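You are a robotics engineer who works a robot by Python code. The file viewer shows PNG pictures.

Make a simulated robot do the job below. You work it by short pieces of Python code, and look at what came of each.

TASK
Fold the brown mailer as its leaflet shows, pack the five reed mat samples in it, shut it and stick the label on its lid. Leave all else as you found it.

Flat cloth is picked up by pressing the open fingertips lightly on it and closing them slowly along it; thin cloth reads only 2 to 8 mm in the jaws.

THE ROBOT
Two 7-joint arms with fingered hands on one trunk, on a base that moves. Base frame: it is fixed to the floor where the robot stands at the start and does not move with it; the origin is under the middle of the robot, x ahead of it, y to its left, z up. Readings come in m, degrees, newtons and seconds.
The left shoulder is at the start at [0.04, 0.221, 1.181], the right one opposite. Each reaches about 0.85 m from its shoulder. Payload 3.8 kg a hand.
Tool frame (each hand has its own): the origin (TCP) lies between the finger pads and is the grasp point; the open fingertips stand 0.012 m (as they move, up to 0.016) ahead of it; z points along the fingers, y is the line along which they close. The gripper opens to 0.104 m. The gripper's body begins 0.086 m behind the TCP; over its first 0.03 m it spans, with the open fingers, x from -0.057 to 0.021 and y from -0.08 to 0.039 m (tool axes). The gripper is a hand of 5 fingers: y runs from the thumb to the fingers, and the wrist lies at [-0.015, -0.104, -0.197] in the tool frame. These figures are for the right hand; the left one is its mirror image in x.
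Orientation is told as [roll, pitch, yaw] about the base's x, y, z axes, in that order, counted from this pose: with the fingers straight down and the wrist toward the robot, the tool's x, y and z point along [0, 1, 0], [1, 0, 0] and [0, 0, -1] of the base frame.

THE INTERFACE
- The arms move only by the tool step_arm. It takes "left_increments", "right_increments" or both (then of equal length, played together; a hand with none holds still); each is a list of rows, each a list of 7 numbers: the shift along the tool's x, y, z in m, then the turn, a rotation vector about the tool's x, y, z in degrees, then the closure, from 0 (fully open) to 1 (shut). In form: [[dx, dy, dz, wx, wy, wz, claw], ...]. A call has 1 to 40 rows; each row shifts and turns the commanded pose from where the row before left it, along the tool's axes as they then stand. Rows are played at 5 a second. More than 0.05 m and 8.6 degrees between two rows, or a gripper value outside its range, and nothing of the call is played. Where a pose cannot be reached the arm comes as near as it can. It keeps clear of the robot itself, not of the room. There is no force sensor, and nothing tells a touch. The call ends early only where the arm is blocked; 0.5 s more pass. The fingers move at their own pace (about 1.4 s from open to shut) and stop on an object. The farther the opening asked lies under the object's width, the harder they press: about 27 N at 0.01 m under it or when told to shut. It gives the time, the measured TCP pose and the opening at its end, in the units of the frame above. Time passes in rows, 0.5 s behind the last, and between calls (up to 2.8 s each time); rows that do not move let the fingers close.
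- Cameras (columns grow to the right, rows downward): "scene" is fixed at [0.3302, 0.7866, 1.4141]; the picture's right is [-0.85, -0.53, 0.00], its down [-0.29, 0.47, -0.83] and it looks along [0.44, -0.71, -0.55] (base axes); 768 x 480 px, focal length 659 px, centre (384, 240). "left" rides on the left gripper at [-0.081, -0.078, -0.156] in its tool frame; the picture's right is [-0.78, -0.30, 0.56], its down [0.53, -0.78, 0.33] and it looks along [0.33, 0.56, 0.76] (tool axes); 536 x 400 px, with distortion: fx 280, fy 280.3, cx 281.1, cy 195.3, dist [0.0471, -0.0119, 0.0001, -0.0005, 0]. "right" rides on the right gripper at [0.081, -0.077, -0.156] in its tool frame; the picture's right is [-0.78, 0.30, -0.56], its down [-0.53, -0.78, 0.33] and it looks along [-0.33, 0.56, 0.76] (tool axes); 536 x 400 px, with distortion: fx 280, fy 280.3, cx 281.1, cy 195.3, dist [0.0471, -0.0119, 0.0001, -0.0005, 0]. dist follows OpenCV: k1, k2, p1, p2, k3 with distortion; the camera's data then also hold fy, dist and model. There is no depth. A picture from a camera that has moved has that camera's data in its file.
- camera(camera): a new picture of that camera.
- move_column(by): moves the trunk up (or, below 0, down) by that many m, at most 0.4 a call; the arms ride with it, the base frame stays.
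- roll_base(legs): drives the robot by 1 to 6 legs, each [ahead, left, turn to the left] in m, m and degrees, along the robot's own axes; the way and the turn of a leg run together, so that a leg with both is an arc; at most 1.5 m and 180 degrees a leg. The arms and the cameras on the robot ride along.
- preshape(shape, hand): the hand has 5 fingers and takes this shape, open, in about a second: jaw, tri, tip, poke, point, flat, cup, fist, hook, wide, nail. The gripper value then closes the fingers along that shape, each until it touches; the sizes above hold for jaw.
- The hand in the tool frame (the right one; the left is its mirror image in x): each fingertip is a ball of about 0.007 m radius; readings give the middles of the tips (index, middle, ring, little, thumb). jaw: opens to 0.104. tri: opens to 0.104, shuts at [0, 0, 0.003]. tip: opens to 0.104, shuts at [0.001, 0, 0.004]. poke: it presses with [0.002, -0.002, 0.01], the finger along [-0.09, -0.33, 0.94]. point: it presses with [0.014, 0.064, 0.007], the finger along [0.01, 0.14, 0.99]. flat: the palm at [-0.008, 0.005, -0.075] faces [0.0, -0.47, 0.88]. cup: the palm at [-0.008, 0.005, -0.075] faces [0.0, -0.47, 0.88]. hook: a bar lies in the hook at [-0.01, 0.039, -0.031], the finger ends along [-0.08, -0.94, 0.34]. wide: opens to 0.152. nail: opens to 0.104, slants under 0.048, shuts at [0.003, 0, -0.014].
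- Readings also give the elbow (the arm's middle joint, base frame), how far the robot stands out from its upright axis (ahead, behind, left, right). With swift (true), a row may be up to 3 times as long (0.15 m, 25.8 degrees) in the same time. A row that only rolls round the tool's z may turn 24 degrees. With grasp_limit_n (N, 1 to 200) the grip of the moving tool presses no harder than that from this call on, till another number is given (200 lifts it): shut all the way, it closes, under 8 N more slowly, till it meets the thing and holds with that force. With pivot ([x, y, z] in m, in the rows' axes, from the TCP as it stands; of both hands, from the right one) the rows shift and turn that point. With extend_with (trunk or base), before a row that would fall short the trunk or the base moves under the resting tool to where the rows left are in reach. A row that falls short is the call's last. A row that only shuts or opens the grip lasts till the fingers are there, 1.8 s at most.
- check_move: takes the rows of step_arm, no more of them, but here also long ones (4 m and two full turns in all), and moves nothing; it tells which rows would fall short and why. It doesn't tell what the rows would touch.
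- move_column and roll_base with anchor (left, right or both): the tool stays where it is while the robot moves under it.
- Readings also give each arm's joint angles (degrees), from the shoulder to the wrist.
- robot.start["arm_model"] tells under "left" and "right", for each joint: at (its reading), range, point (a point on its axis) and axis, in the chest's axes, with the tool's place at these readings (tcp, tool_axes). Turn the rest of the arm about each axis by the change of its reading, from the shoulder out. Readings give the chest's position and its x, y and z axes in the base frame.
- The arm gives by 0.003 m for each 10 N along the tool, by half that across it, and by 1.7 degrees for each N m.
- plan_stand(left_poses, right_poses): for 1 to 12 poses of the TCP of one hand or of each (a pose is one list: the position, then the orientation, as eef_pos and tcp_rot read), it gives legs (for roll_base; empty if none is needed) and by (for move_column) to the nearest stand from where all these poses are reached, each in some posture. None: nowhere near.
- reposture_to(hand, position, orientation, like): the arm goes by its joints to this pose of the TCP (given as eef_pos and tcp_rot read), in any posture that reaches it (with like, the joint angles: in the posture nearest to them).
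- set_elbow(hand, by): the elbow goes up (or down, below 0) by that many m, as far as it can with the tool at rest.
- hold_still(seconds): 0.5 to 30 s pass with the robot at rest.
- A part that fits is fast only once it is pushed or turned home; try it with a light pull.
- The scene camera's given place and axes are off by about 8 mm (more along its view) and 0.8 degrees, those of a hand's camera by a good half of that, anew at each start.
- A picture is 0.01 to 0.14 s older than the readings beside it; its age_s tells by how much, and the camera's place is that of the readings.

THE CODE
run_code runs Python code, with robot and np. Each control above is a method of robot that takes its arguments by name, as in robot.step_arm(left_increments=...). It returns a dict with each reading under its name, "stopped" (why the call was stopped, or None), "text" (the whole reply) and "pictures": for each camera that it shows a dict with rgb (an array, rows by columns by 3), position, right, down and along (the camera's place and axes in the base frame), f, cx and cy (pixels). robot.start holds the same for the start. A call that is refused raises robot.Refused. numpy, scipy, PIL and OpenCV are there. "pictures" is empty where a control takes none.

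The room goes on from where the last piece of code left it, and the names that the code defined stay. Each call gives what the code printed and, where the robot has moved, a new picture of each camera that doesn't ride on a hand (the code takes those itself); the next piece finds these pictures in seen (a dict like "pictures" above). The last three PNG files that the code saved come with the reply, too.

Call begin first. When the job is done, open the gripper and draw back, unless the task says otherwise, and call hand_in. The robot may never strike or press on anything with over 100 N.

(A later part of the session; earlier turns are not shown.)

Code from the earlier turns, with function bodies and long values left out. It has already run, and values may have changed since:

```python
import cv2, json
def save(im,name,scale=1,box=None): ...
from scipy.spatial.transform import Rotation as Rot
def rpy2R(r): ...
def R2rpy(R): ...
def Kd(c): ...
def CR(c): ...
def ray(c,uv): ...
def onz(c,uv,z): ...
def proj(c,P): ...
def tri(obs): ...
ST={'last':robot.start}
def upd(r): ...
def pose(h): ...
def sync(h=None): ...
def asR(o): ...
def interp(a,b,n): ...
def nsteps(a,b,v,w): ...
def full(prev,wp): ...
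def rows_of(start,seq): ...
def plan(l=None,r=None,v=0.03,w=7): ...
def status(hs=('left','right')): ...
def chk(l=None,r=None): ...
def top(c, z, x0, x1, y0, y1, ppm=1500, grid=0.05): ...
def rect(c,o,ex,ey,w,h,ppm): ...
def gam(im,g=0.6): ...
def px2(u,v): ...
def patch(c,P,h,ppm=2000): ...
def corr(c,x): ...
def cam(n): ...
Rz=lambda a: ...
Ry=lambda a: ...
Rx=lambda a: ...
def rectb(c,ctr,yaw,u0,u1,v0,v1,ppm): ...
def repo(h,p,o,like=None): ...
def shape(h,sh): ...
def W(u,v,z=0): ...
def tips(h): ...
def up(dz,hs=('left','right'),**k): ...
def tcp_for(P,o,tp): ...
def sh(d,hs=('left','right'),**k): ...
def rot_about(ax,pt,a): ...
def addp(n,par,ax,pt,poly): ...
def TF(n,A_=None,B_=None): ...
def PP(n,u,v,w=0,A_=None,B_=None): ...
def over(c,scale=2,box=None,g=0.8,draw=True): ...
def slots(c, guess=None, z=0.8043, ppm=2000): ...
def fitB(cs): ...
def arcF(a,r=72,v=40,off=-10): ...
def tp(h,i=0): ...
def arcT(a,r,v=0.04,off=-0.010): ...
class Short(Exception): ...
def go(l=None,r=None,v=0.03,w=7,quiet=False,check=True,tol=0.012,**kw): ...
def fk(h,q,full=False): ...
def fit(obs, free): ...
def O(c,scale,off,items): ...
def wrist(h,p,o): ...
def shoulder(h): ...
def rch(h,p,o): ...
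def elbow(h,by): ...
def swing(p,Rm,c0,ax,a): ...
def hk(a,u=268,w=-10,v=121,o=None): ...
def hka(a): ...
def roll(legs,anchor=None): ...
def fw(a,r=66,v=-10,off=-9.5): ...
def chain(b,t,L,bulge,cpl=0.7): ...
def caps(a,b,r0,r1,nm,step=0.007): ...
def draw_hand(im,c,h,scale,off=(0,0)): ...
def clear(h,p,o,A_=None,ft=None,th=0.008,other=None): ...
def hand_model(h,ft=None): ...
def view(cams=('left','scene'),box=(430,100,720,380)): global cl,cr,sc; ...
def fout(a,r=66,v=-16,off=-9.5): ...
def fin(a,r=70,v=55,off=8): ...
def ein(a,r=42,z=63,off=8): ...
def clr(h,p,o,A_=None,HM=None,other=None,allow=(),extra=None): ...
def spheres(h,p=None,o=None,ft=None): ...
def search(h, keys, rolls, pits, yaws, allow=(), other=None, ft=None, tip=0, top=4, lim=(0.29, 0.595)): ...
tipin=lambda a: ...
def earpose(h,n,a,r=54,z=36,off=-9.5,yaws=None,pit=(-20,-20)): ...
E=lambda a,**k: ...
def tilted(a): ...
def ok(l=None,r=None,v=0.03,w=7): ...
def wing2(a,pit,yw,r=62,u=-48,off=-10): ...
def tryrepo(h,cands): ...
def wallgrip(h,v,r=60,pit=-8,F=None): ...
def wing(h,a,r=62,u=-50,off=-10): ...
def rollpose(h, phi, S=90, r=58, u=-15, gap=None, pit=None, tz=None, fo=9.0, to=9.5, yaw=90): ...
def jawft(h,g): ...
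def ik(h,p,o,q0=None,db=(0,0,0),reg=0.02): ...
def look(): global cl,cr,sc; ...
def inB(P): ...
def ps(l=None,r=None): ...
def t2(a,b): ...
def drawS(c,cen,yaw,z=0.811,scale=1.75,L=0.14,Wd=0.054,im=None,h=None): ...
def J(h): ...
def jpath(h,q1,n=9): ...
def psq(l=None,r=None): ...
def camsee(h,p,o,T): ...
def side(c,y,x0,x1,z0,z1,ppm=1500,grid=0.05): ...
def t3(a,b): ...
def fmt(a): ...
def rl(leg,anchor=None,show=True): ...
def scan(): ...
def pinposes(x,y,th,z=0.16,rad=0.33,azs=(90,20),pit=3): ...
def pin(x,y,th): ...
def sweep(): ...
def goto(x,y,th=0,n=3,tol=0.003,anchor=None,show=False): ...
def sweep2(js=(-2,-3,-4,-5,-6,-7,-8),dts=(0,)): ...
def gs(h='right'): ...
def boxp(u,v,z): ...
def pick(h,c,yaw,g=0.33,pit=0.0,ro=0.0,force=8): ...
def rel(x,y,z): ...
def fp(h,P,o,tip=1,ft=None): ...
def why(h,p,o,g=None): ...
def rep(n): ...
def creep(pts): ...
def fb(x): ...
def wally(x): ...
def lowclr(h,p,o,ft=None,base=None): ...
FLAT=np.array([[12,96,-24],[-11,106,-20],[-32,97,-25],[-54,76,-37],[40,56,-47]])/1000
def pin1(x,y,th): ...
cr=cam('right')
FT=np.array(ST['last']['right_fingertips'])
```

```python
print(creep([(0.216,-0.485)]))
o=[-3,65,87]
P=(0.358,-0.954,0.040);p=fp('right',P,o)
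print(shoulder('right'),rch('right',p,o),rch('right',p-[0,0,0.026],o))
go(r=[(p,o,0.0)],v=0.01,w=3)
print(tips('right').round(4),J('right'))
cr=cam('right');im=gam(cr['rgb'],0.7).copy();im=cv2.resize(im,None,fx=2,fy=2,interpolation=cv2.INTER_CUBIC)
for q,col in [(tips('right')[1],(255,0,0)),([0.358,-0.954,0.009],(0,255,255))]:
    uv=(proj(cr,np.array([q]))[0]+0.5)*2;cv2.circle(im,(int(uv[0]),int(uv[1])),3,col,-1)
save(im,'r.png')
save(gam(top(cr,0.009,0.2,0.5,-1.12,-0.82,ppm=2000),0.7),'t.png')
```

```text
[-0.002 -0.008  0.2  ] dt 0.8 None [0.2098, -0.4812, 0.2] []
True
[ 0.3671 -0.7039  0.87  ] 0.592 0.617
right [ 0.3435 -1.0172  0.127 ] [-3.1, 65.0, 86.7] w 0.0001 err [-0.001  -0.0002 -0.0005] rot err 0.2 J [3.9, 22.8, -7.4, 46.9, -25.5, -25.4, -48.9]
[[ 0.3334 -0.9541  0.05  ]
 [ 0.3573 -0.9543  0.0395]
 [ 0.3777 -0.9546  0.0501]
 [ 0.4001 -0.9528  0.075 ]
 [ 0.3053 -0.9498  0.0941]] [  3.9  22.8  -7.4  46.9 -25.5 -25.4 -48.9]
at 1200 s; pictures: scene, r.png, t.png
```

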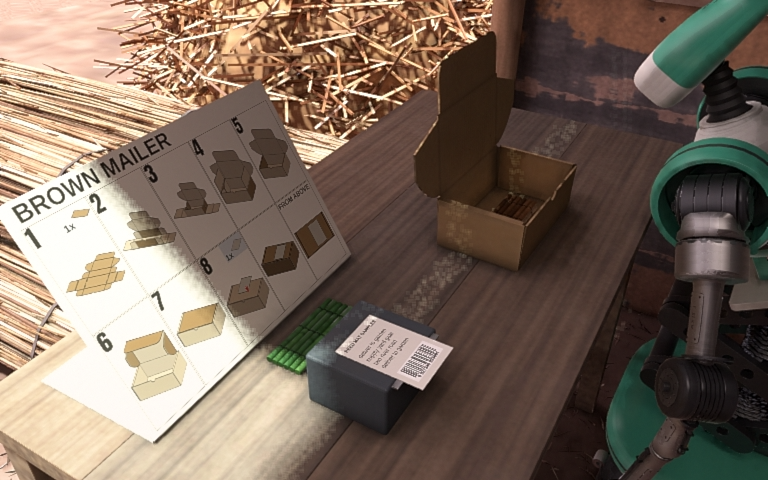

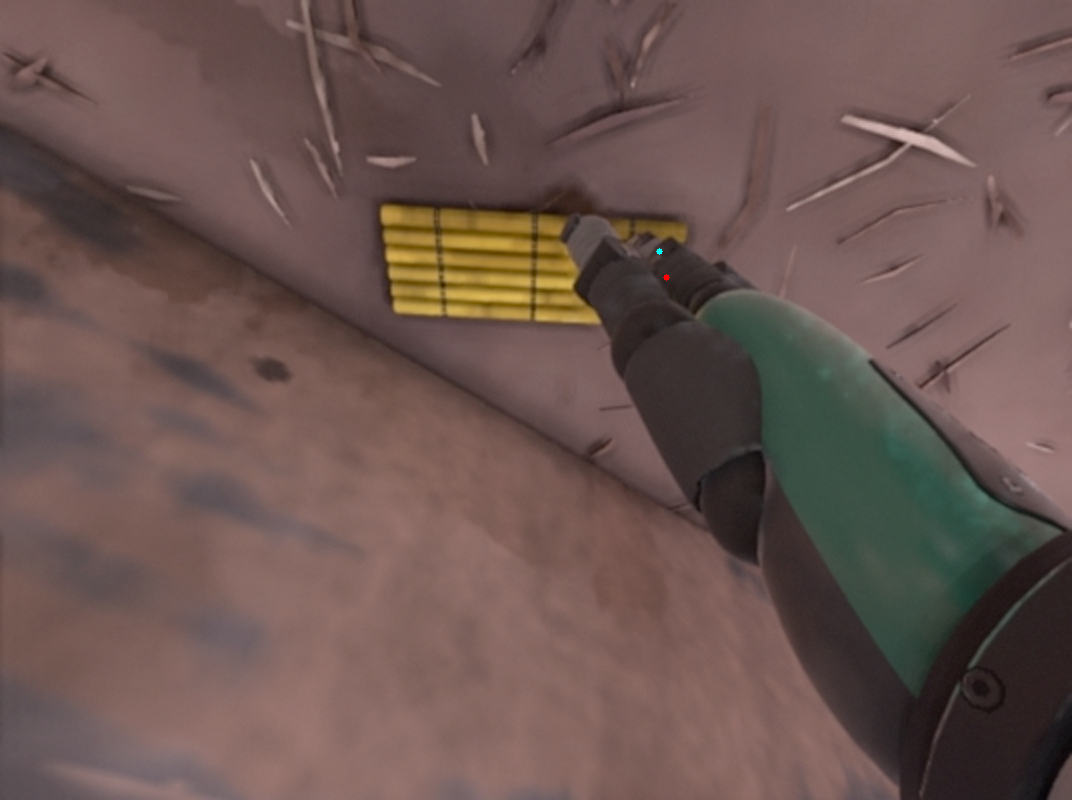

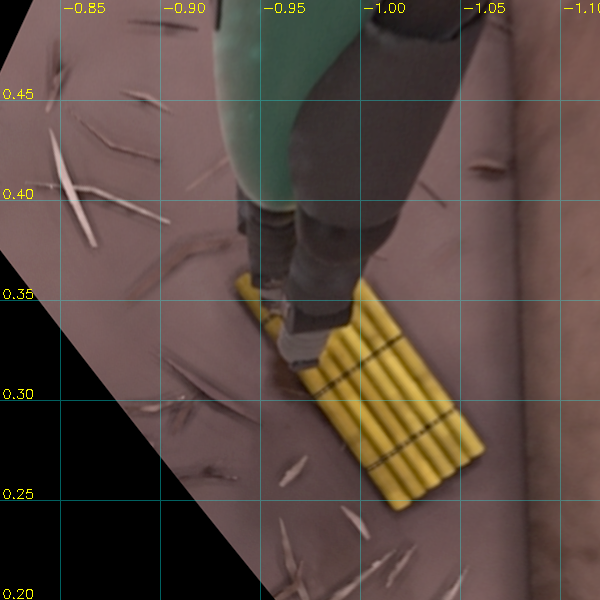

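```python
def tipdown(h,P,o,zs,thr=0.0012,tip=1,ft=FLAT,g=None):
    k='r' if h=='right' else 'l';e0=None
    for z in zs:
        p=fp(h,[P[0],P[1],z],o,tip,ft)
        go(**{k:[(p,o,g)]},v=0.004,w=3,quiet=True)
        t=tips(h)[tip];d=t[2]-z
        if e0 is None: e0=d
        print('z %.4f'%z,t.round(4),'over %.4f'%(d-e0),'tcp dz %.4f'%(pose(h)[0][2]-p[2]),tp(h,tip),'rch',rch(h,*pose(h)),'J4',J(h)[3])
        if d-e0>thr: return z
    return None
print(FLAT, FT)
zc=tipdown('right',(0.359,-0.953),o,[0.024,0.020,0.018,0.017,0.016,0.015,0.014,0.013],ft=FT)
print(zc)
```

```text
[[ 0.012  0.096 -0.024]
 [-0.011  0.106 -0.02 ]
 [-0.032  0.097 -0.025]
 [-0.054  0.076 -0.037]
 [ 0.04   0.056 -0.047]] [[ 0.0124  0.0962 -0.0247]
 [-0.0113  0.1062 -0.0201]
 [-0.0319  0.0969 -0.0242]
 [-0.0548  0.0757 -0.0363]
 [ 0.0395  0.0573 -0.0473]]
z 0.0240 [ 0.3584 -0.9523  0.0228] over 0.0000 tcp dz -0.0012 [-0.0113  0.1062 -0.0201] rch 0.608 J4 36.9
z 0.0200 [ 0.3589 -0.9527  0.02  ] over 0.0012 tcp dz -0.0000 [-0.0113  0.1062 -0.0201] rch 0.611 J4 33.4
z 0.0180 [ 0.3581 -0.9537  0.0185] over 0.0017 tcp dz 0.0005 [-0.0113  0.1062 -0.0201] rch 0.613 J4 31.6
0.018
at 1203 s; pictures: scene
```

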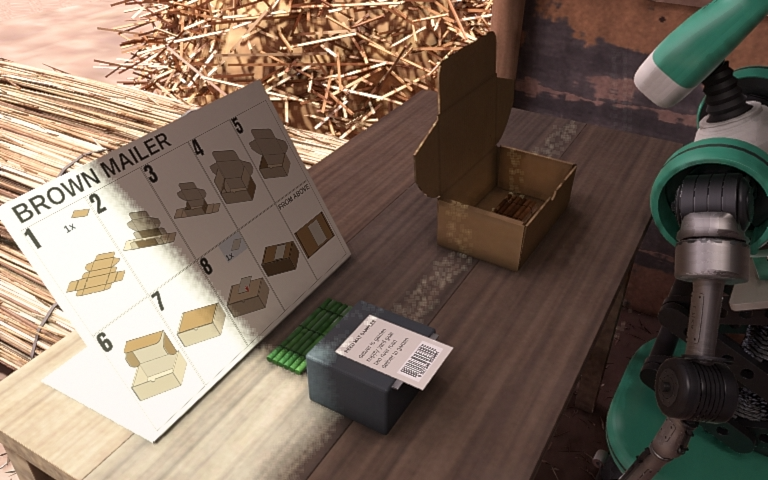

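```python
zc=tipdown('right',(0.359,-0.953),o,[0.017,0.016,0.015,0.014,0.013],thr=0.0022,ft=FT)
print(zc,ST['last']['right_fingertips'])
cr=cam('right');save(gam(cr['rgb'],0.7),'r.png',3,(150,50,450,250))
```

```text
z 0.0170 [ 0.3572 -0.9546  0.0162] over 0.0000 tcp dz -0.0005 [-0.0108  0.1062 -0.0187] rch 0.614 J4 30.4
z 0.0160 [ 0.3566 -0.9531  0.0175] over 0.0022 tcp dz -0.0006 [-0.0109  0.1044 -0.0193] rch 0.613 J4 29.6
0.016 [[0.0124, 0.0962, -0.0247], [-0.0109, 0.1044, -0.0193], [-0.0319, 0.0969, -0.0242], [-0.0548, 0.0757, -0.0363], [0.0395, 0.0573, -0.0473]]
at 1204 s; pictures: scene, r.png
```

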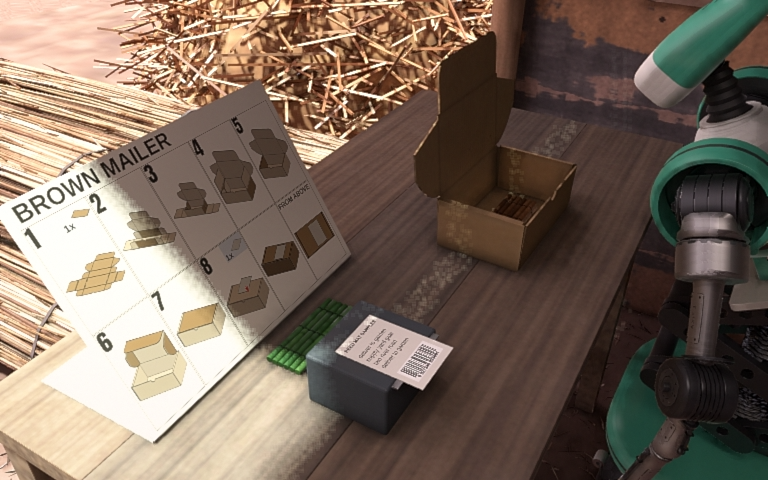

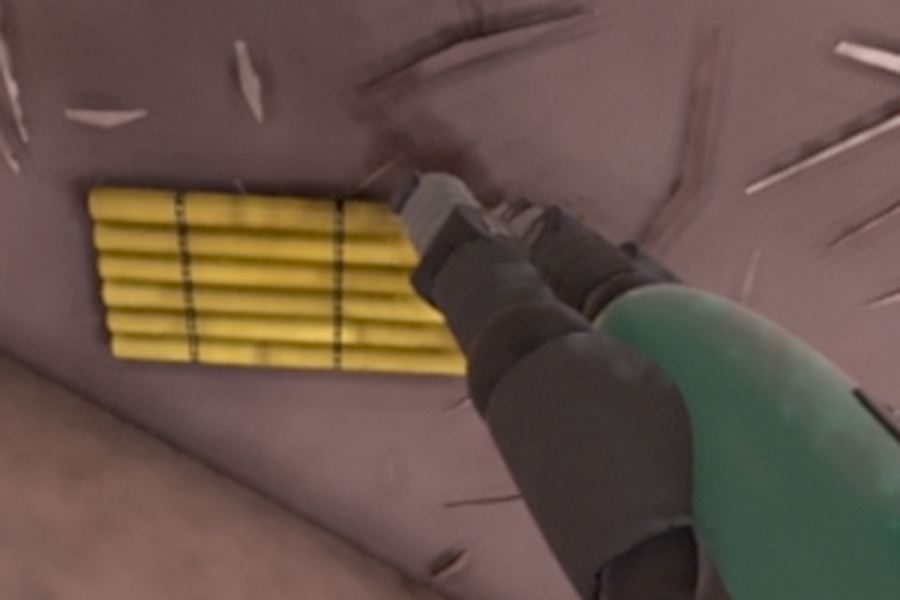

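```python
def ycorners(c,z=0.009):
    im=top(c,z,0.0,0.7,-1.15,-0.1,ppm=1000,grid=0).astype(float)
    m=((im[...,0]+im[...,1])/2>1.9*im[...,2]+10)&(im[...,1]>0.62*im[...,0])&(im[...,0]>45)
    m=cv2.morphologyEx(m.astype(np.uint8),cv2.MORPH_CLOSE,np.ones((7,7),np.uint8));m=cv2.morphologyEx(m,cv2.MORPH_OPEN,np.ones((3,3),np.uint8))
    n,lab,st,_=cv2.connectedComponentsWithStats(m)
    if n<2: return None
    i=1+st[1:,4].argmax();pts=np.argwhere(lab==i)[:,::-1].astype(np.float32)
    r=cv2.minAreaRect(pts);b=cv2.boxPoints(r)
    return np.c_[0.7-b[:,1]/1000,-0.1-b[:,0]/1000].round(4),np.round(r[1]),st[i,4]
print(ycorners(cr))
go(r=[(fp('right',[0.359,-0.928,0.0155],o,1,FT),o,None)],v=0.004,quiet=True)
print(tips('right')[1].round(4),tp('right',1))
cr=cam('right');save(gam(cr['rgb'],0.7),'r.png',3,(150,50,450,250));print(ycorners(cr))
```

```text
(array([[ 0.335 , -0.9519],
       [ 0.3671, -0.9974],
       [ 0.2744, -1.0629],
       [ 0.2422, -1.0173]], dtype=float32), array([114.,  56.]), np.int32(5474))
[ 0.3553 -0.929   0.0147] [-0.01    0.1056 -0.0197]
(array([[ 0.3523, -0.9394],
       [ 0.3842, -0.9857],
       [ 0.2738, -1.062 ],
       [ 0.2418, -1.0157]], dtype=float32), array([134.,  56.]), np.int32(6782))
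at 1206 s; pictures: scene, r.png
```

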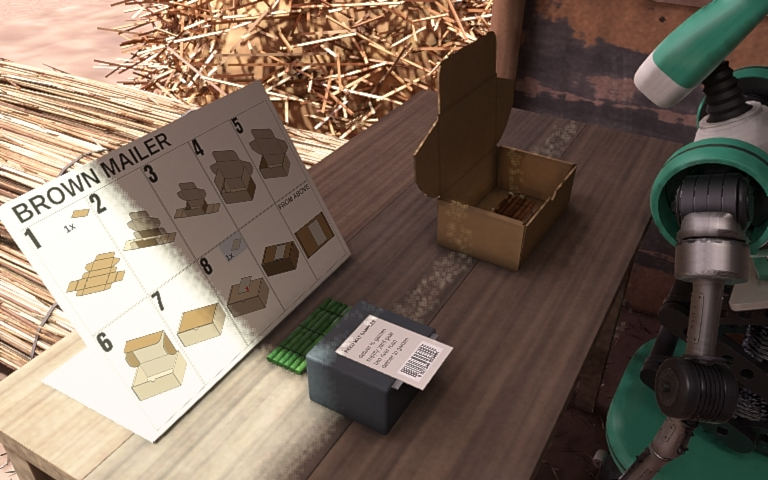

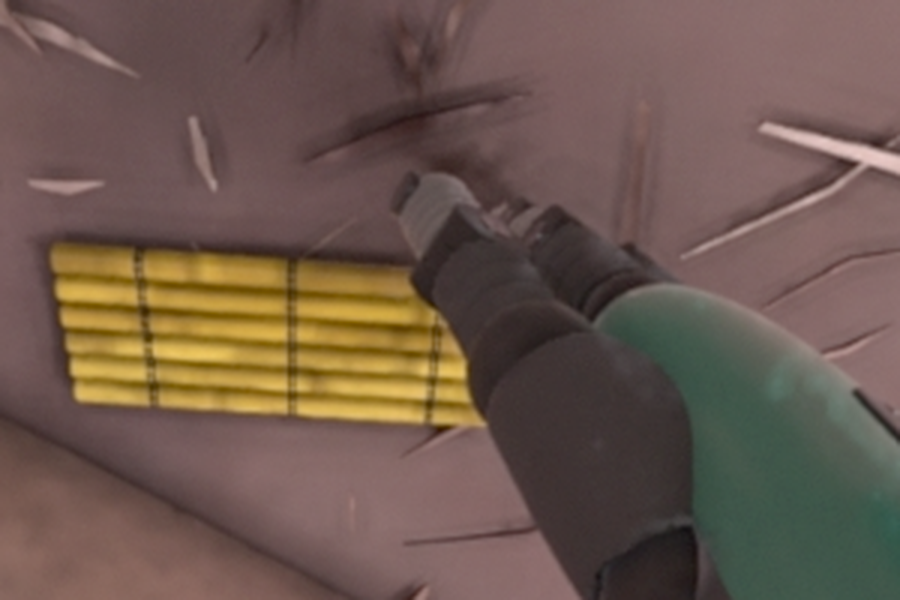

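```python
go(r=[(fp('right',[0.359,-0.90,0.07],o,1,FT),o,None)],v=0.015,quiet=True)
am=robot.start['arm_model']['right']
print([ (j['range']) for j in (am['joints'] if 'joints' in am else [v for v in am.values() if isinstance(v,dict)])])
print(J('right'))
def bestflat(h,P,ya,ft=FT,tip=1):
    # orientation with the wrist->tip line along the shoulder->tip line, rolled about it by ya
    S=shoulder(h);d=np.array(P)-S;d/=np.linalg.norm(d)
    sg=1 if h=='left' else -1
    a=np.array(ft[tip])-np.array([0.015*sg,-0.1044,-0.1973]);a/=np.linalg.norm(a)
    R0=asR([0,50,ya]);a0=R0@a
    ax=np.cross(a0,d);ang=np.arctan2(np.linalg.norm(ax),a0@d)
    return Rot.from_rotvec(ax/np.linalg.norm(ax)*ang).as_matrix()@R0
P=(0.359,-0.953,0.015)
for ya in range(-180,180,30):
    R_=bestflat('right',P,ya);p=fp('right',P,R_,1,FT)
    outs=[]
    for q0 in ([17,27,-37,28,-25,-20,-21],[17,27,-37,28,60,-20,60],[17,27,-37,28,-100,-20,-100],[17,27,-37,28,100,20,60],[17,27,-37,28,-100,20,-60]):
        q,e,m=ik('right',p,R_,np.array(q0,float));outs.append((round(e,2),round(m),q.round().tolist()))
    outs=[x for x in outs if x[0]<0.3]
    print(ya,rch('right',p,R_),max(outs,key=lambda x:x[1]) if outs else None,why('right',p,R_)[:60],lowclr('right',p,R_,FT))
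```

```text
[]
[ -6.9  20.1  -5.4  67.2 -25.2 -36.6 -51.7]
-180 0.616 (np.float64(0.02), 26, [22.0, 29.0, -56.0, 28.0, -62.0, -12.0, -60.0]) ok {'ball': (117, 'palm'), 'roll': (91, 'wrist'), 'cover': (79, 'wrist'), 'wall': (84, 'cam')}
-150 0.616 (np.float64(0.03), 26, [23.0, 29.0, -62.0, 28.0, -73.0, -7.0, -72.0]) ok {'ball': (113, 'palm'), 'roll': (83, 'palm'), 'cover': (79, 'wrist'), 'wall': (100, 'cam')}
-120 0.616 (np.float64(0.02), 26, [25.0, 30.0, -70.0, 28.0, -82.0, -2.0, -86.0]) ok {'ball': (114, 'palm'), 'roll': (77, 'wrist'), 'cover': (79, 'wrist'), 'wall': (119, 'index3')}
-90 0.616 (np.float64(0.02), 26, [17.0, 23.0, -27.0, 28.0, 59.0, -13.0, 64.0]) ok {'ball': (112, 'wrist'), 'roll': (73, 'wrist'), 'cover': (78, 'wrist'), 'wall': (126, 'middle3')}
-60 0.616 (np.float64(0.03), 26, [17.0, 24.0, -31.0, 28.0, 47.0, -18.0, 51.0]) ok {'ball': (109, 'thumb1'), 'roll': (75, 'wrist'), 'cover': (79, 'wrist'), 'wall': (122, 'ring3')}
-30 0.616 (np.float64(0.03), 26, [16.0, 23.0, -23.0, 28.0, 28.0, -23.0, 32.0]) ok {'ball': (76, 'cam'), 'roll': (36, 'cam'), 'cover': (34, 'cam'), 'wall': (104, 'little3')}
0 0.616 (np.float64(0.03), 26, [19.0, 27.0, -42.0, 28.0, 22.0, -24.0, 26.0]) ok {'ball': (55, 'cam'), 'roll': (19, 'cam'), 'cover': (11, 'cam'), 'wall': (94, 'little3')}
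30 0.616 (np.float64(0.02), 26, [20.0, 27.0, -47.0, 28.0, 9.0, -26.0, 13.0]) ok {'ball': (71, 'cam'), 'roll': (33, 'cam'), 'cover': (30, 'cam'), 'wall': (96, 'little3')}
60 0.616 (np.float64(0.02), 26, [20.0, 27.0, -47.0, 28.0, -6.0, -26.0, -3.0]) ok {'ball': (114, 'cam'), 'roll': (73, 'cam'), 'cover': (74, 'cam'), 'wall': (108, 'little3')}
90 0.616 (np.float64(0.02), 26, [20.0, 27.0, -47.0, 28.0, -22.0, -24.0, -18.0]) ok {'ball': (139, 'wrist'), 'roll': (99, 'wrist'), 'cover': (79, 'wrist'), 'wall': (125, 'ring3')}
120 0.616 (np.float64(0.02), 26, [20.0, 28.0, -48.0, 28.0, -36.0, -21.0, -33.0]) ok {'ball': (138, 'wrist'), 'roll': (98, 'wrist'), 'cover': (79, 'wrist'), 'wall': (108, 'thumb3')}
150 0.616 (np.float64(0.02), 26, [21.0, 28.0, -50.0, 28.0, -50.0, -17.0, -47.0]) ok {'ball': (130, 'palm'), 'roll': (96, 'wrist'), 'cover': (79, 'wrist'), 'wall': (92, 'cam')}
at 1207 s; pictures: scene
```

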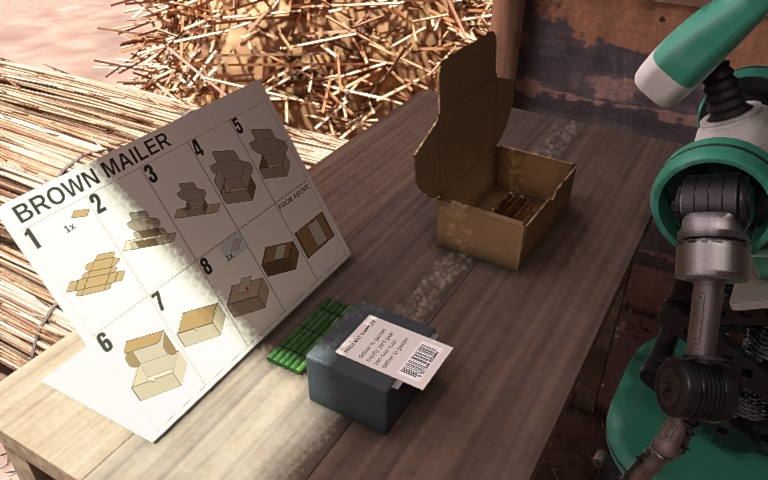

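```python
print(str(am)[:1200])
for name,yas in (('via0',range(90,-91,-15)),('via180',range(90,271,15))):
    wp=[];mins={}
    for ya in yas:
        Pm=(0.359,-0.965,0.09)
        R_=bestflat('right',Pm,ya);p=fp('right',Pm,R_,1,FT);wp.append((p,R_,None))
        for k,v in lowclr('right',p,R_,FT).items(): mins[k]=min(mins.get(k,(999,)),v)
    print(name,mins,ok(r=wp,v=0.03,w=7))
    globals()['wp_'+name]=wp
```

```text
{'at': [39.02, 95.49, -30.49, 143.81, 64.11, -65.79, 58.17], 'range': [[-66.0, 170.0], [-23.0, 147.0], [-147.0, 147.0], [2.0, 144.0], [-164.0, 164.0], [-115.0, 115.0], [-172.0, 172.0]], 'point': [[0.0398, -0.152, 0.0003], [0.0398, -0.221, 0.0003], [0.0345, -0.3082, 0.0068], [0.0514, -0.5131, 0.0264], [0.1402, -0.4504, 0.0343], [0.2811, -0.2776, 0.0407], [0.3186, -0.2776, 0.0005]], 'axis': [[0.0, -1.0, 0.0001], [-0.7768, 0.0, -0.6298], [-0.0603, -0.9954, 0.0745], [-0.146, 0.0826, 0.9858], [0.6317, 0.7747, 0.0287], [0.6212, -0.528, 0.5791], [0.682, 0.0002, -0.7314]], 'slides': [False, False, False, False, False, False, False], 'tcp': [0.4056, -0.2625, -0.1445], 'tool_axes': [[0.0004, 1.0, 0.0007], [0.9945, -0.0005, 0.1045], [0.1045, 0.0006, -0.9945]]}
via0 {'ball': (107, 'cam'), 'roll': (84, 'cam'), 'cover': (31, 'cam'), 'wall': (83, 'little3')} True
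via180 {'ball': (138, 'palm'), 'roll': (101, 'palm'), 'cover': (97, 'wrist'), 'wall': (81, 'thumb3')} True
at 1207 s; pictures: scene
```

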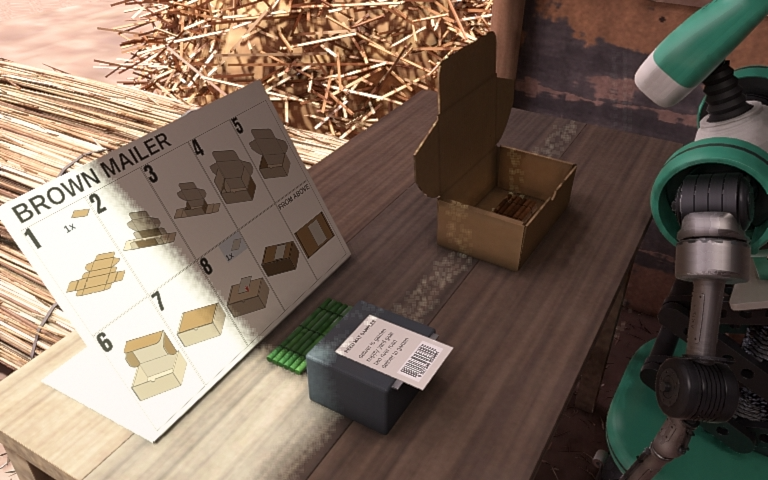

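```python
wp=[]
for ya in range(90,-91,-15):
    Pm=(0.359,-0.98,0.09)
    R_=bestflat('right',Pm,ya);wp.append((fp('right',Pm,R_,1,FT),R_,None))
go(r=wp,v=0.02,w=6)
P=(0.359,-0.953,0.015);Rp=bestflat('right',P,-90)
go(r=[(fp('right',[0.359,-0.953,0.035],Rp,1,FT),Rp,None)],v=0.012)
print(tips('right').round(4),ST['last']['right_fingertips'],ST['last']['right_elbow'])
cr=cam('right');save(gam(cr['rgb'],0.7),'r.png',2);print(ycorners(cr))
save(gam(top(cr,0.009,0.2,0.5,-1.12,-0.82,ppm=2000),0.7),'t.png')
```

```text
right [ 0.3709 -0.8795  0.1253] [-1.4, 30.1, -91.3] w 0.0001 err [-0.0009 -0.0012 -0.0008] rot err 0.3 J [-5.5, 12.3, 16.4, 66.1, 22.0, -35.2, 65.5]
right [ 0.3713 -0.8539  0.0764] [-1.3, 33.6, -91.3] w 0.0001 err [-0.0005 -0.0004 -0.0004] rot err 0.2 J [6.0, 13.3, 11.8, 44.7, 31.7, -26.4, 55.9]
[[ 0.3821 -0.9478  0.0435]
 [ 0.3595 -0.9526  0.0346]
 [ 0.3378 -0.9477  0.0435]
 [ 0.3154 -0.9365  0.0658]
 [ 0.4102 -0.9282  0.0833]] [[0.0124, 0.0962, -0.0247], [-0.01, 0.1056, -0.0197], [-0.0319, 0.0969, -0.0242], [-0.0548, 0.0757, -0.0363], [0.0395, 0.0573, -0.0473]] [0.2701, -0.7772, 0.6005]
(array([[ 0.355 , -0.9386],
       [ 0.3865, -0.984 ],
       [ 0.2668, -1.0669],
       [ 0.2353, -1.0215]], dtype=float32), array([146.,  55.]), np.int32(6002))
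at 1217 s; pictures: scene, r.png, t.png
```

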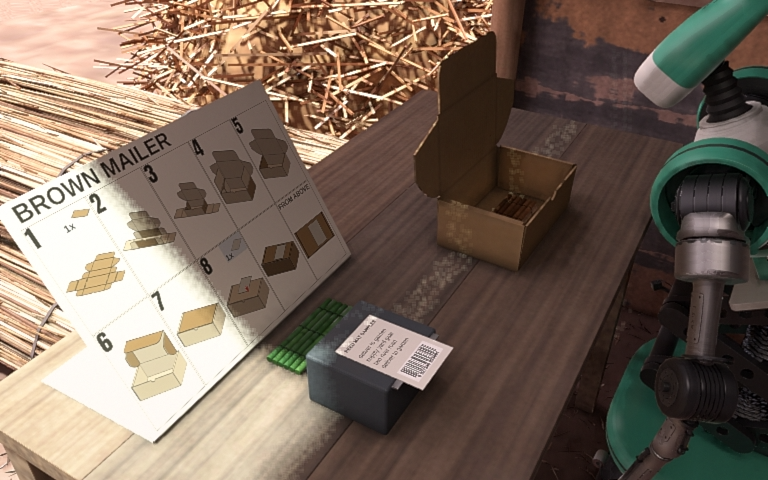

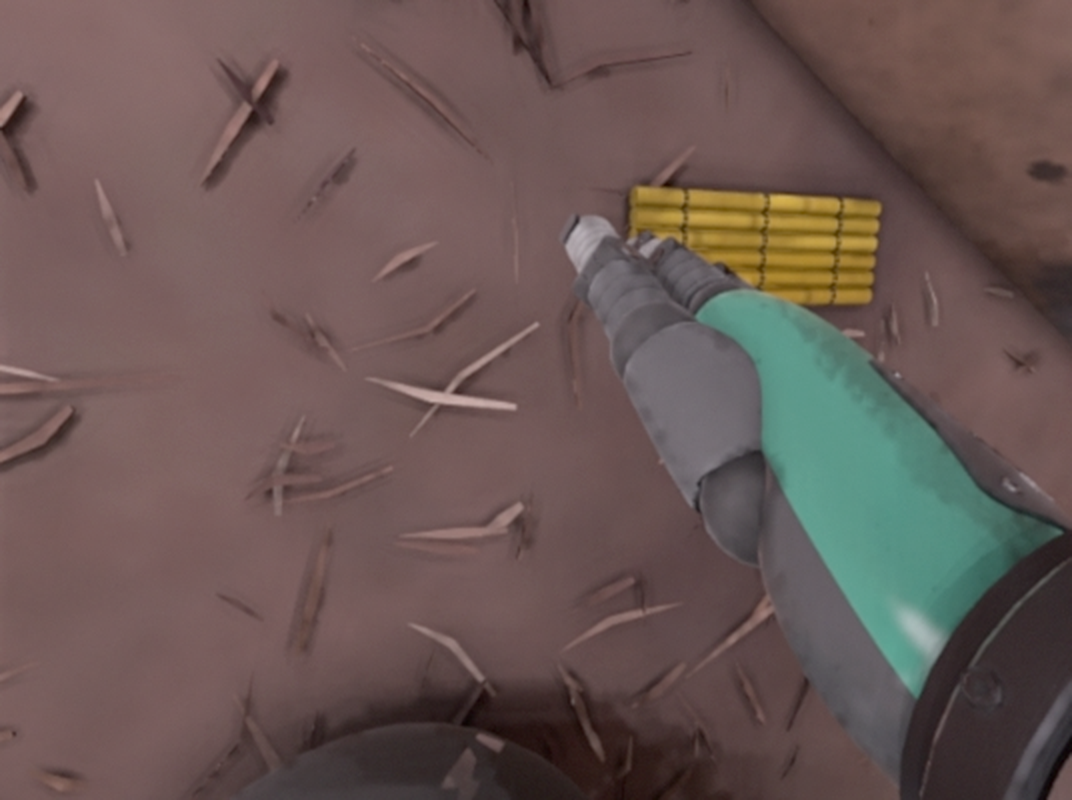

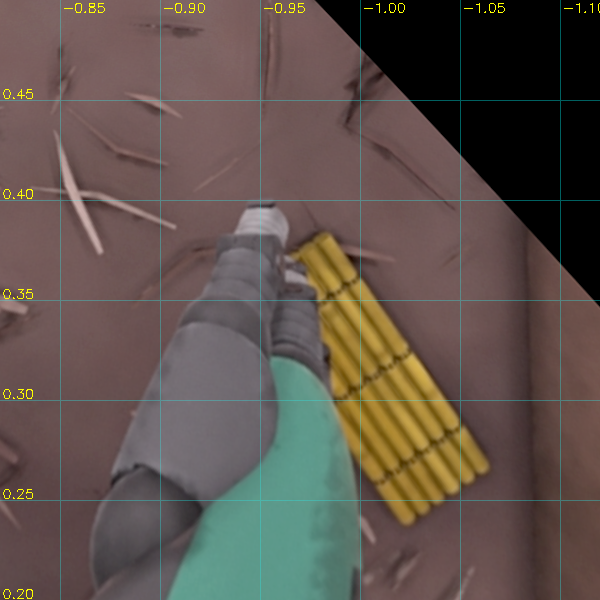

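```python
zc=tipdown('right',(0.358,-0.956),Rp,[0.021,0.018,0.016,0.0145,0.013],thr=0.004,ft=FT)
print(zc,ST['last']['right_fingertips'])
cr=cam('right');save(gam(cr['rgb'],0.7),'r.png',3,(200,50,500,250));print(ycorners(cr))
```

```text
z 0.0210 [ 0.3571 -0.956   0.0206] over 0.0000 tcp dz -0.0002 [-0.01    0.1056 -0.0197] rch 0.612 J4 33.7
z 0.0180 [ 0.3581 -0.9551  0.0176] over 0.0000 tcp dz -0.0002 [-0.01    0.1056 -0.0197] rch 0.615 J4 30.5
z 0.0160 [ 0.3592 -0.955   0.0154] over -0.0002 tcp dz -0.0006 [-0.01    0.1056 -0.0197] rch 0.617 J4 28.5
z 0.0145 [ 0.3568 -0.9575  0.0151] over 0.0010 tcp dz 0.0003 [-0.01    0.1056 -0.0197] rch 0.618 J4 26.9
z 0.0130 [ 0.3581 -0.9565  0.0133] over 0.0008 tcp dz -0.0013 [-0.0104  0.1053 -0.018 ] rch 0.618 J4 24.8
None [[0.0124, 0.0962, -0.0247], [-0.0104, 0.1053, -0.018], [-0.0319, 0.0969, -0.0242], [-0.0548, 0.0757, -0.0363], [0.0395, 0.0573, -0.0473]]
(array([[ 0.3543, -0.94  ],
       [ 0.3853, -0.9852],
       [ 0.2646, -1.0678],
       [ 0.2337, -1.0225]], dtype=float32), array([146.,  55.]), np.int32(6083))
at 1221 s; pictures: scene, r.png
```

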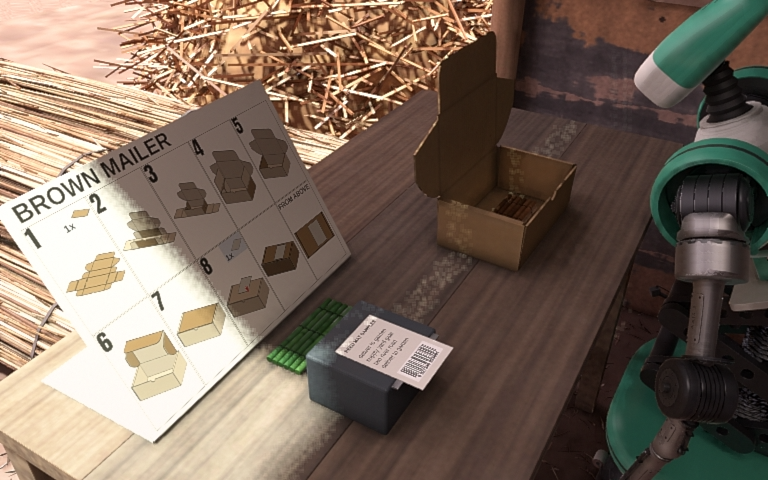

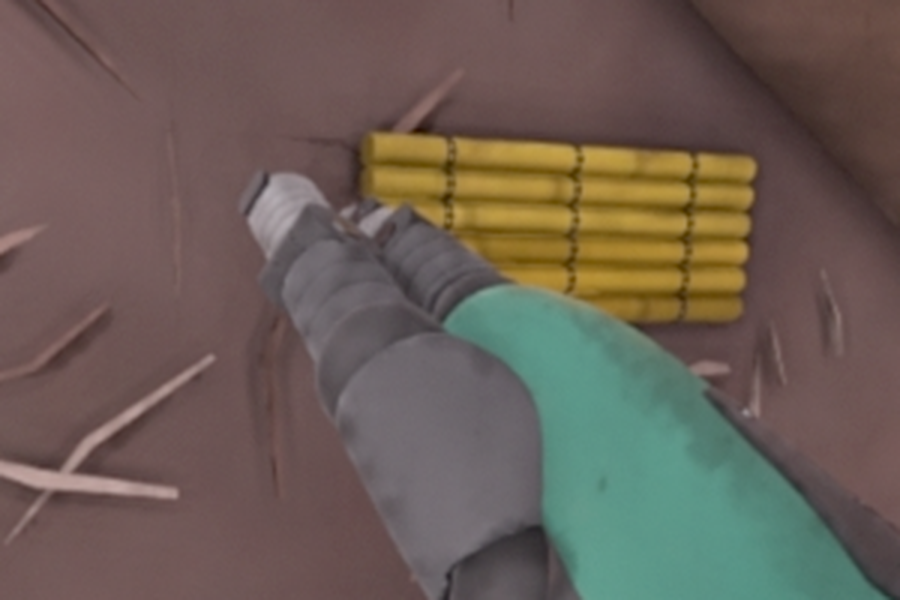

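```python
go(r=[(fp('right',[0.358,-0.951,0.0115],Rp,1,FT),Rp,None)],v=0.002,quiet=True)
print(tips('right')[1].round(4),tp('right',1),J('right'))
go(r=[(fp('right',[0.358,-0.943,0.0105],Rp,1,FT),Rp,None)],v=0.002,quiet=True)
print(tips('right')[1].round(4),tp('right',1),J('right'))
cr=cam('right');save(gam(cr['rgb'],0.7),'r.png',3,(200,50,500,250));print(ycorners(cr))
```

```text
[ 0.3585 -0.9578  0.0133] [-0.0106  0.1059 -0.019 ] [ 18.1  13.8   9.2  22.2  37.3 -14.8  47.7]
[ 0.3562 -0.9534  0.0131] [-0.0115  0.111  -0.0249] [ 16.3  13.3   9.6  25.5  37.9 -17.2  47.5]
(array([[ 0.3551, -0.9376],
       [ 0.3865, -0.9829],
       [ 0.2665, -1.066 ],
       [ 0.2352, -1.0207]], dtype=float32), array([146.,  55.]), np.int32(6802))
at 1224 s; pictures: scene, r.png
```

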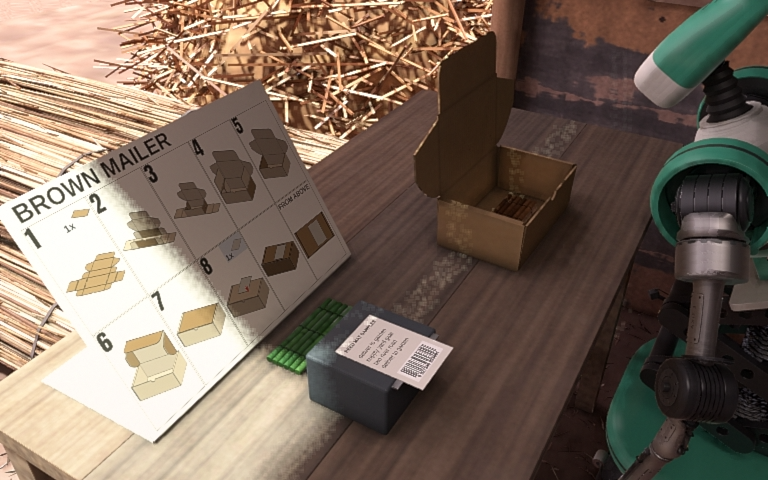

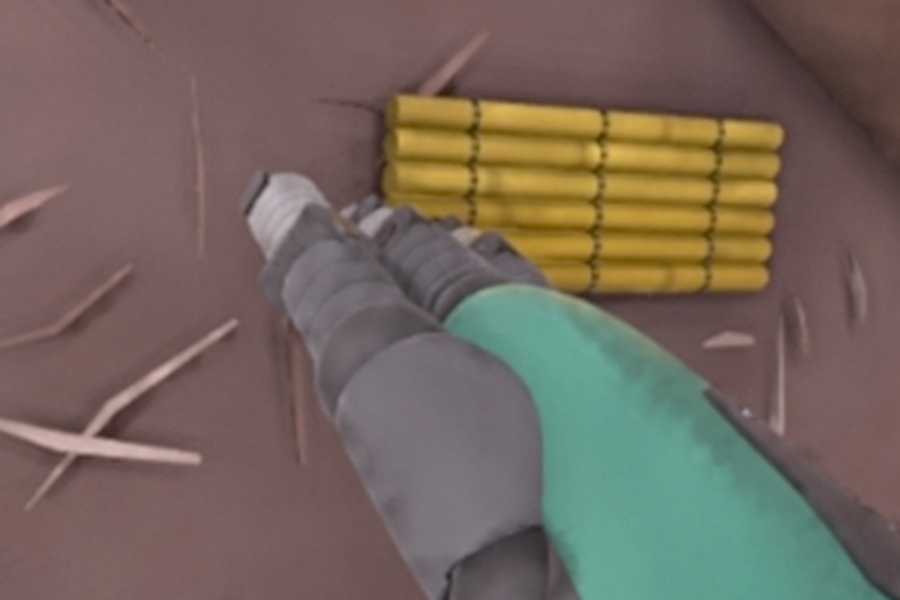

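```python
for y in (-0.936,-0.928):
    go(r=[(fp('right',[0.358,y,0.0105],Rp,1,FT),Rp,None)],v=0.002,quiet=True)
    print(tips('right')[1].round(4),tp('right',1),J('right'))
    cr=cam('right');print(ycorners(cr))
save(gam(cr['rgb'],0.7),'r.png',3,(200,30,500,230))
```

```text
[ 0.3554 -0.9485  0.0143] [-0.0115  0.1086 -0.0224] [ 15.2  12.4  10.1  27.6  32.  -17.   52.8]
(array([[ 0.355 , -0.9374],
       [ 0.3865, -0.983 ],
       [ 0.2659, -1.0663],
       [ 0.2344, -1.0207]], dtype=float32), array([147.,  55.]), np.int32(7177))
[ 0.3575 -0.9398  0.013 ] [-0.01    0.1063 -0.0204] [ 14.1  11.   11.2  30.   25.3 -16.9  58.6]
(array([[ 0.3547, -0.938 ],
       [ 0.386 , -0.9836],
       [ 0.2647, -1.0669],
       [ 0.2334, -1.0214]], dtype=float32), array([147.,  55.]), np.int32(7416))
at 1226 s; pictures: scene, r.png
```

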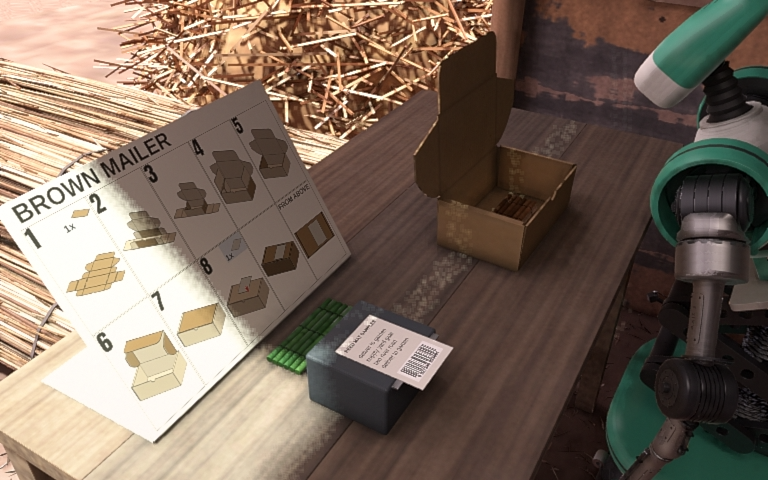

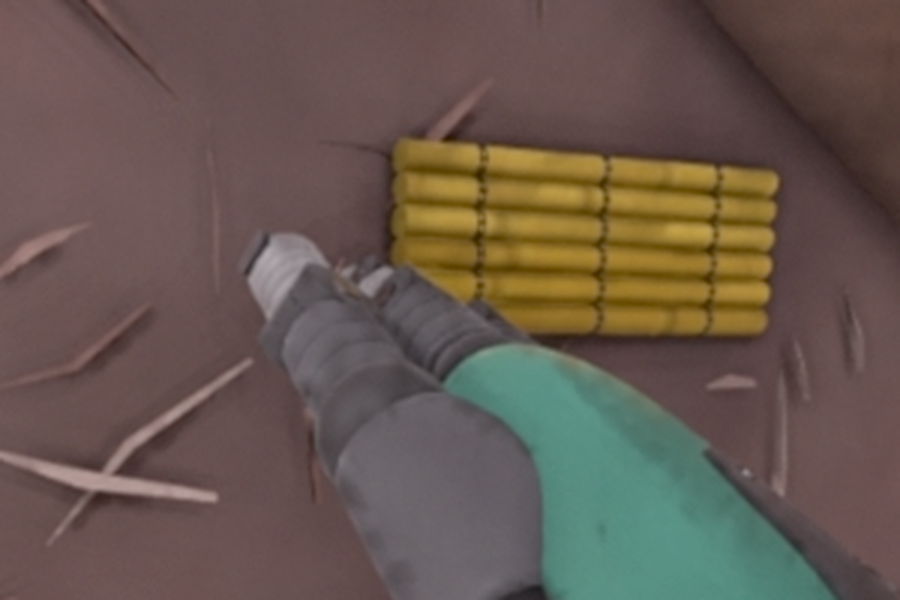

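```python
ims=[]
for y in (-0.925,-0.922,-0.919,-0.915):
    go(r=[(fp('right',[0.357,y,0.0105],Rp,1,FT),Rp,None)],v=0.002,quiet=True)
    print(tips('right')[1].round(4),tp('right',1))
    cr=cam('right');print(ycorners(cr)[0].round(3).tolist())
    ims.append(gam(cr['rgb'],0.7)[40:190,270:490])
save(np.vstack([np.hstack(ims[:2]),np.hstack(ims[2:])]),'r.png',2.5)
```

```text
[ 0.3577 -0.9374  0.0149] [-0.01    0.1063 -0.0204]
[[0.35600000619888306, -0.9380000233650208], [0.3869999945163727, -0.984000027179718], [0.2669999897480011, -1.0670000314712524], [0.23499999940395355, -1.0219999551773071]]
[ 0.3514 -0.9075  0.0061] [-0.0131  0.094  -0.0064]
[[0.36000001430511475, -0.9340000152587891], [0.37599998712539673, -0.9879999756813049], [0.23600000143051147, -1.0290000438690186], [0.2199999988079071, -0.9760000109672546]]
[ 0.3585 -0.9119  0.0068] [-0.0095  0.1017 -0.0138]
[[0.36000001430511475, -0.9340000152587891], [0.375, -0.9879999756813049], [0.23499999940395355, -1.0290000438690186], [0.21899999678134918, -0.9750000238418579]]
[ 0.358  -0.9095  0.0082] [-0.0096  0.1031 -0.0151]
[[0.36000001430511475, -0.9340000152587891], [0.375, -0.9879999756813049], [0.23499999940395355, -1.0290000438690186], [0.21899999678134918, -0.9750000238418579]]
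at 1230 s; pictures: scene, r.png
```

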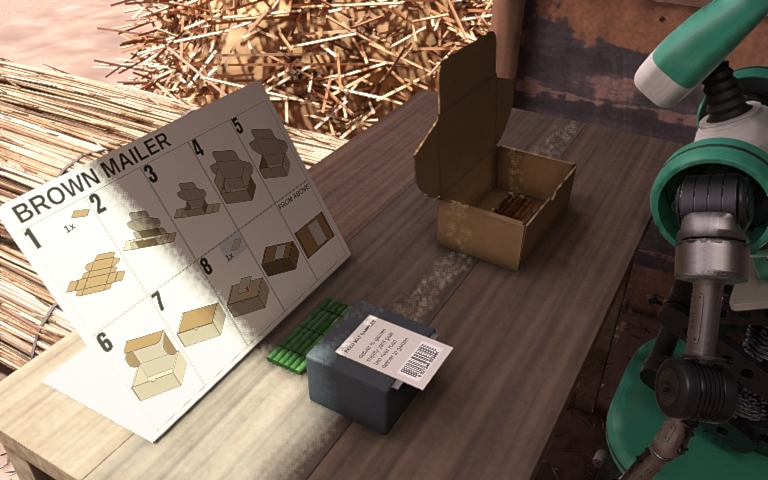

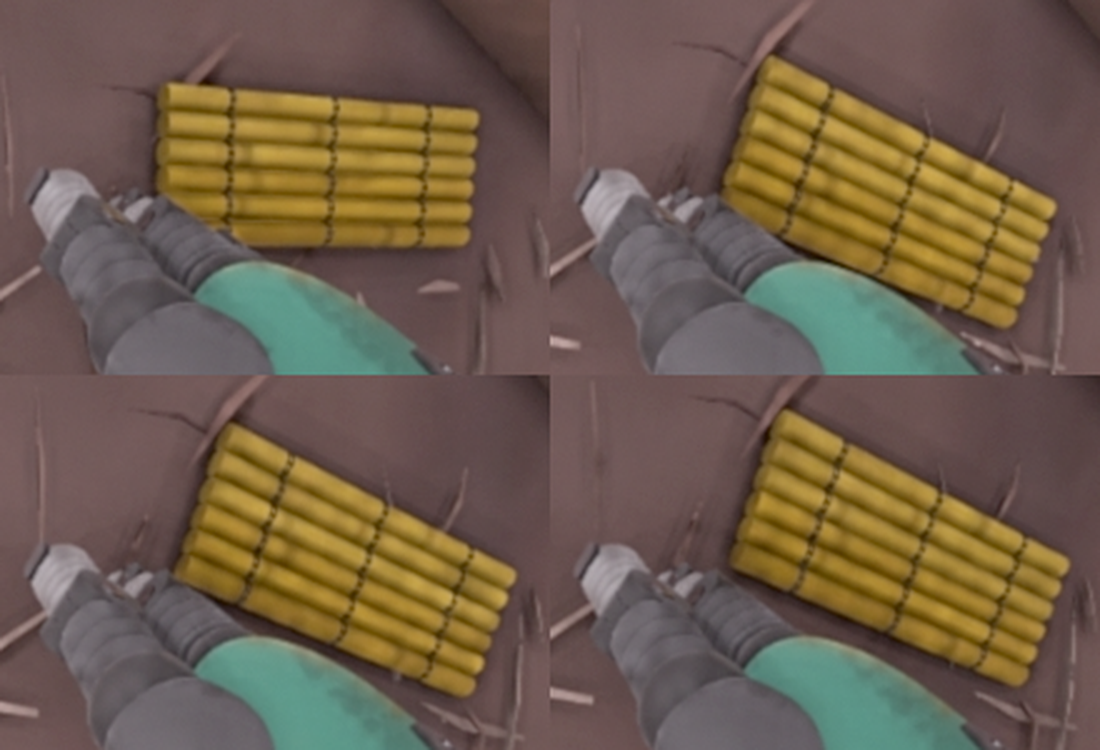

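```python
def T(P,R_=None,g=None):
    R_=Rp if R_ is None else R_
    return (fp('right',P,R_,1,FT),R_,g)
def yc(c=None):
    c=c or cam('right');r_=ycorners(c);b=r_[0].astype(float);e=[b[1]-b[0],b[2]-b[1]];a=max(e,key=np.linalg.norm)
    print('corners',b.round(3).tolist(),'cen',b.mean(0).round(4),'axis %.1f'%(np.degrees(np.arctan2(a[1],a[0]))%180),r_[1],r_[2]);return b
go(r=[T([0.36,-0.912,0.024]),T([0.377,-0.944,0.022])],v=0.008,quiet=True)
cr=cam('right');yc(cr);print(tips('right')[1].round(4),tp('right',1))
go(r=[T([0.377,-0.944,0.009])],v=0.004,quiet=True);print(tips('right')[1].round(4),tp('right',1),J('right'))
ims=[gam(cam('right')['rgb'],0.7)[50:200,260:480]]
p=np.array([0.377,-0.944])
for L,a in ((0.006,185),(0.013,152),(0.013,160)):
    p=p+L*np.array([np.cos(np.radians(a)),np.sin(np.radians(a))])
    go(r=[T([p[0],p[1],0.009])],v=0.003,quiet=True);print(tips('right')[1].round(4),tp('right',1))
    cr=cam('right');yc(cr);ims.append(gam(cr['rgb'],0.7)[50:200,260:480])
save(np.vstack([np.hstack(ims[:2]),np.hstack(ims[2:])]),'r.png',2.5)
```

```text
corners [[0.371, -0.961], [0.378, -1.002], [0.234, -1.028], [0.226, -0.988]] cen [ 0.3023 -0.9948] axis 10.4 [147.  41.] 4535
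[ 0.3763 -0.9384  0.0187] [-0.0096  0.1031 -0.0151]
[ 0.3777 -0.9396  0.0062] [-0.0096  0.1031 -0.0151] [ 19.5  13.4  10.6  23.1  38.6 -18.7  45.2]
[ 0.3698 -0.9425  0.0073] [-0.0104  0.1044 -0.0179]
corners [[0.364, -0.943], [0.377, -0.987], [0.237, -1.027], [0.224, -0.983]] cen [ 0.3006 -0.9853] axis 15.9 [146.  46.] 5173
[ 0.3603 -0.9391  0.0072] [-0.0097  0.1074 -0.02  ]
corners [[0.353, -0.94], [0.368, -0.993], [0.227, -1.034], [0.212, -0.982]] cen [ 0.29   -0.9873] axis 16.4 [147.  55.] 6328
[ 0.3486 -0.9333  0.0098] [-0.0095  0.1057 -0.0198]
corners [[0.338, -0.933], [0.359, -0.984], [0.223, -1.038], [0.202, -0.987]] cen [ 0.2804 -0.9855] axis 21.8 [146.  55.] 6933
at 1237 s; pictures: scene, r.png
```

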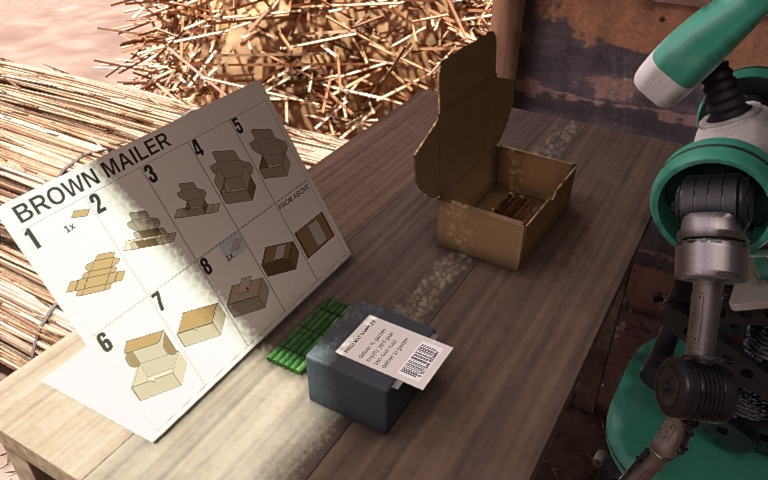

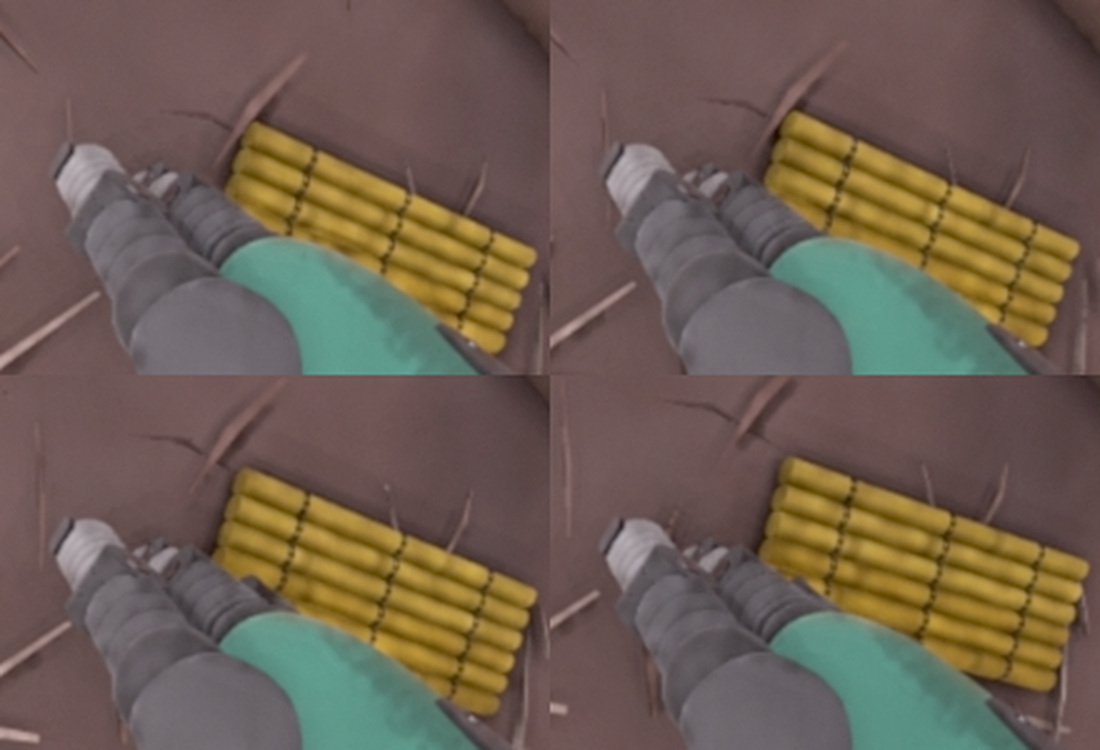

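```python
go(r=[T([0.356,-0.930,0.012]),T([0.358,-0.925,0.04])],v=0.008,quiet=True)
def basetrue():
    r_=ST['last'];th=np.degrees(np.arctan2(-r_['chest axes'][1][0],r_['chest axes'][1][1]))
    return np.r_[(np.array(r_['chest position'])-Rz(th)@[0.1168,0,0])[:2],th].round(4)
print(basetrue(),ST['last']['robot x, y, heading'])
for ty in (-0.493,-0.503):
    b=basetrue();r_=rl([0.215-b[0],ty-b[1],0]);print(basetrue(),shoulder('right').round(4))
    if r_['stopped'] or 'cut short' in r_['text']: break
```

```text
[ 0.2144 -0.4827 -0.0516] [0.2097, -0.4813, 0.2]
[ 0.001 -0.01   0.   ] dt 1.0 None [0.2149, -0.4928, -0.2] []
[ 0.2152 -0.4923 -0.0573] [ 0.366  -0.7134  0.8701]
[-0.    -0.011  0.   ] dt 0.9 None [0.2108, -0.5043, 0.1] []
[ 0.2148 -0.5028 -0.0458] [ 0.3656 -0.7239  0.8705]
at 1240 s; pictures: scene
```

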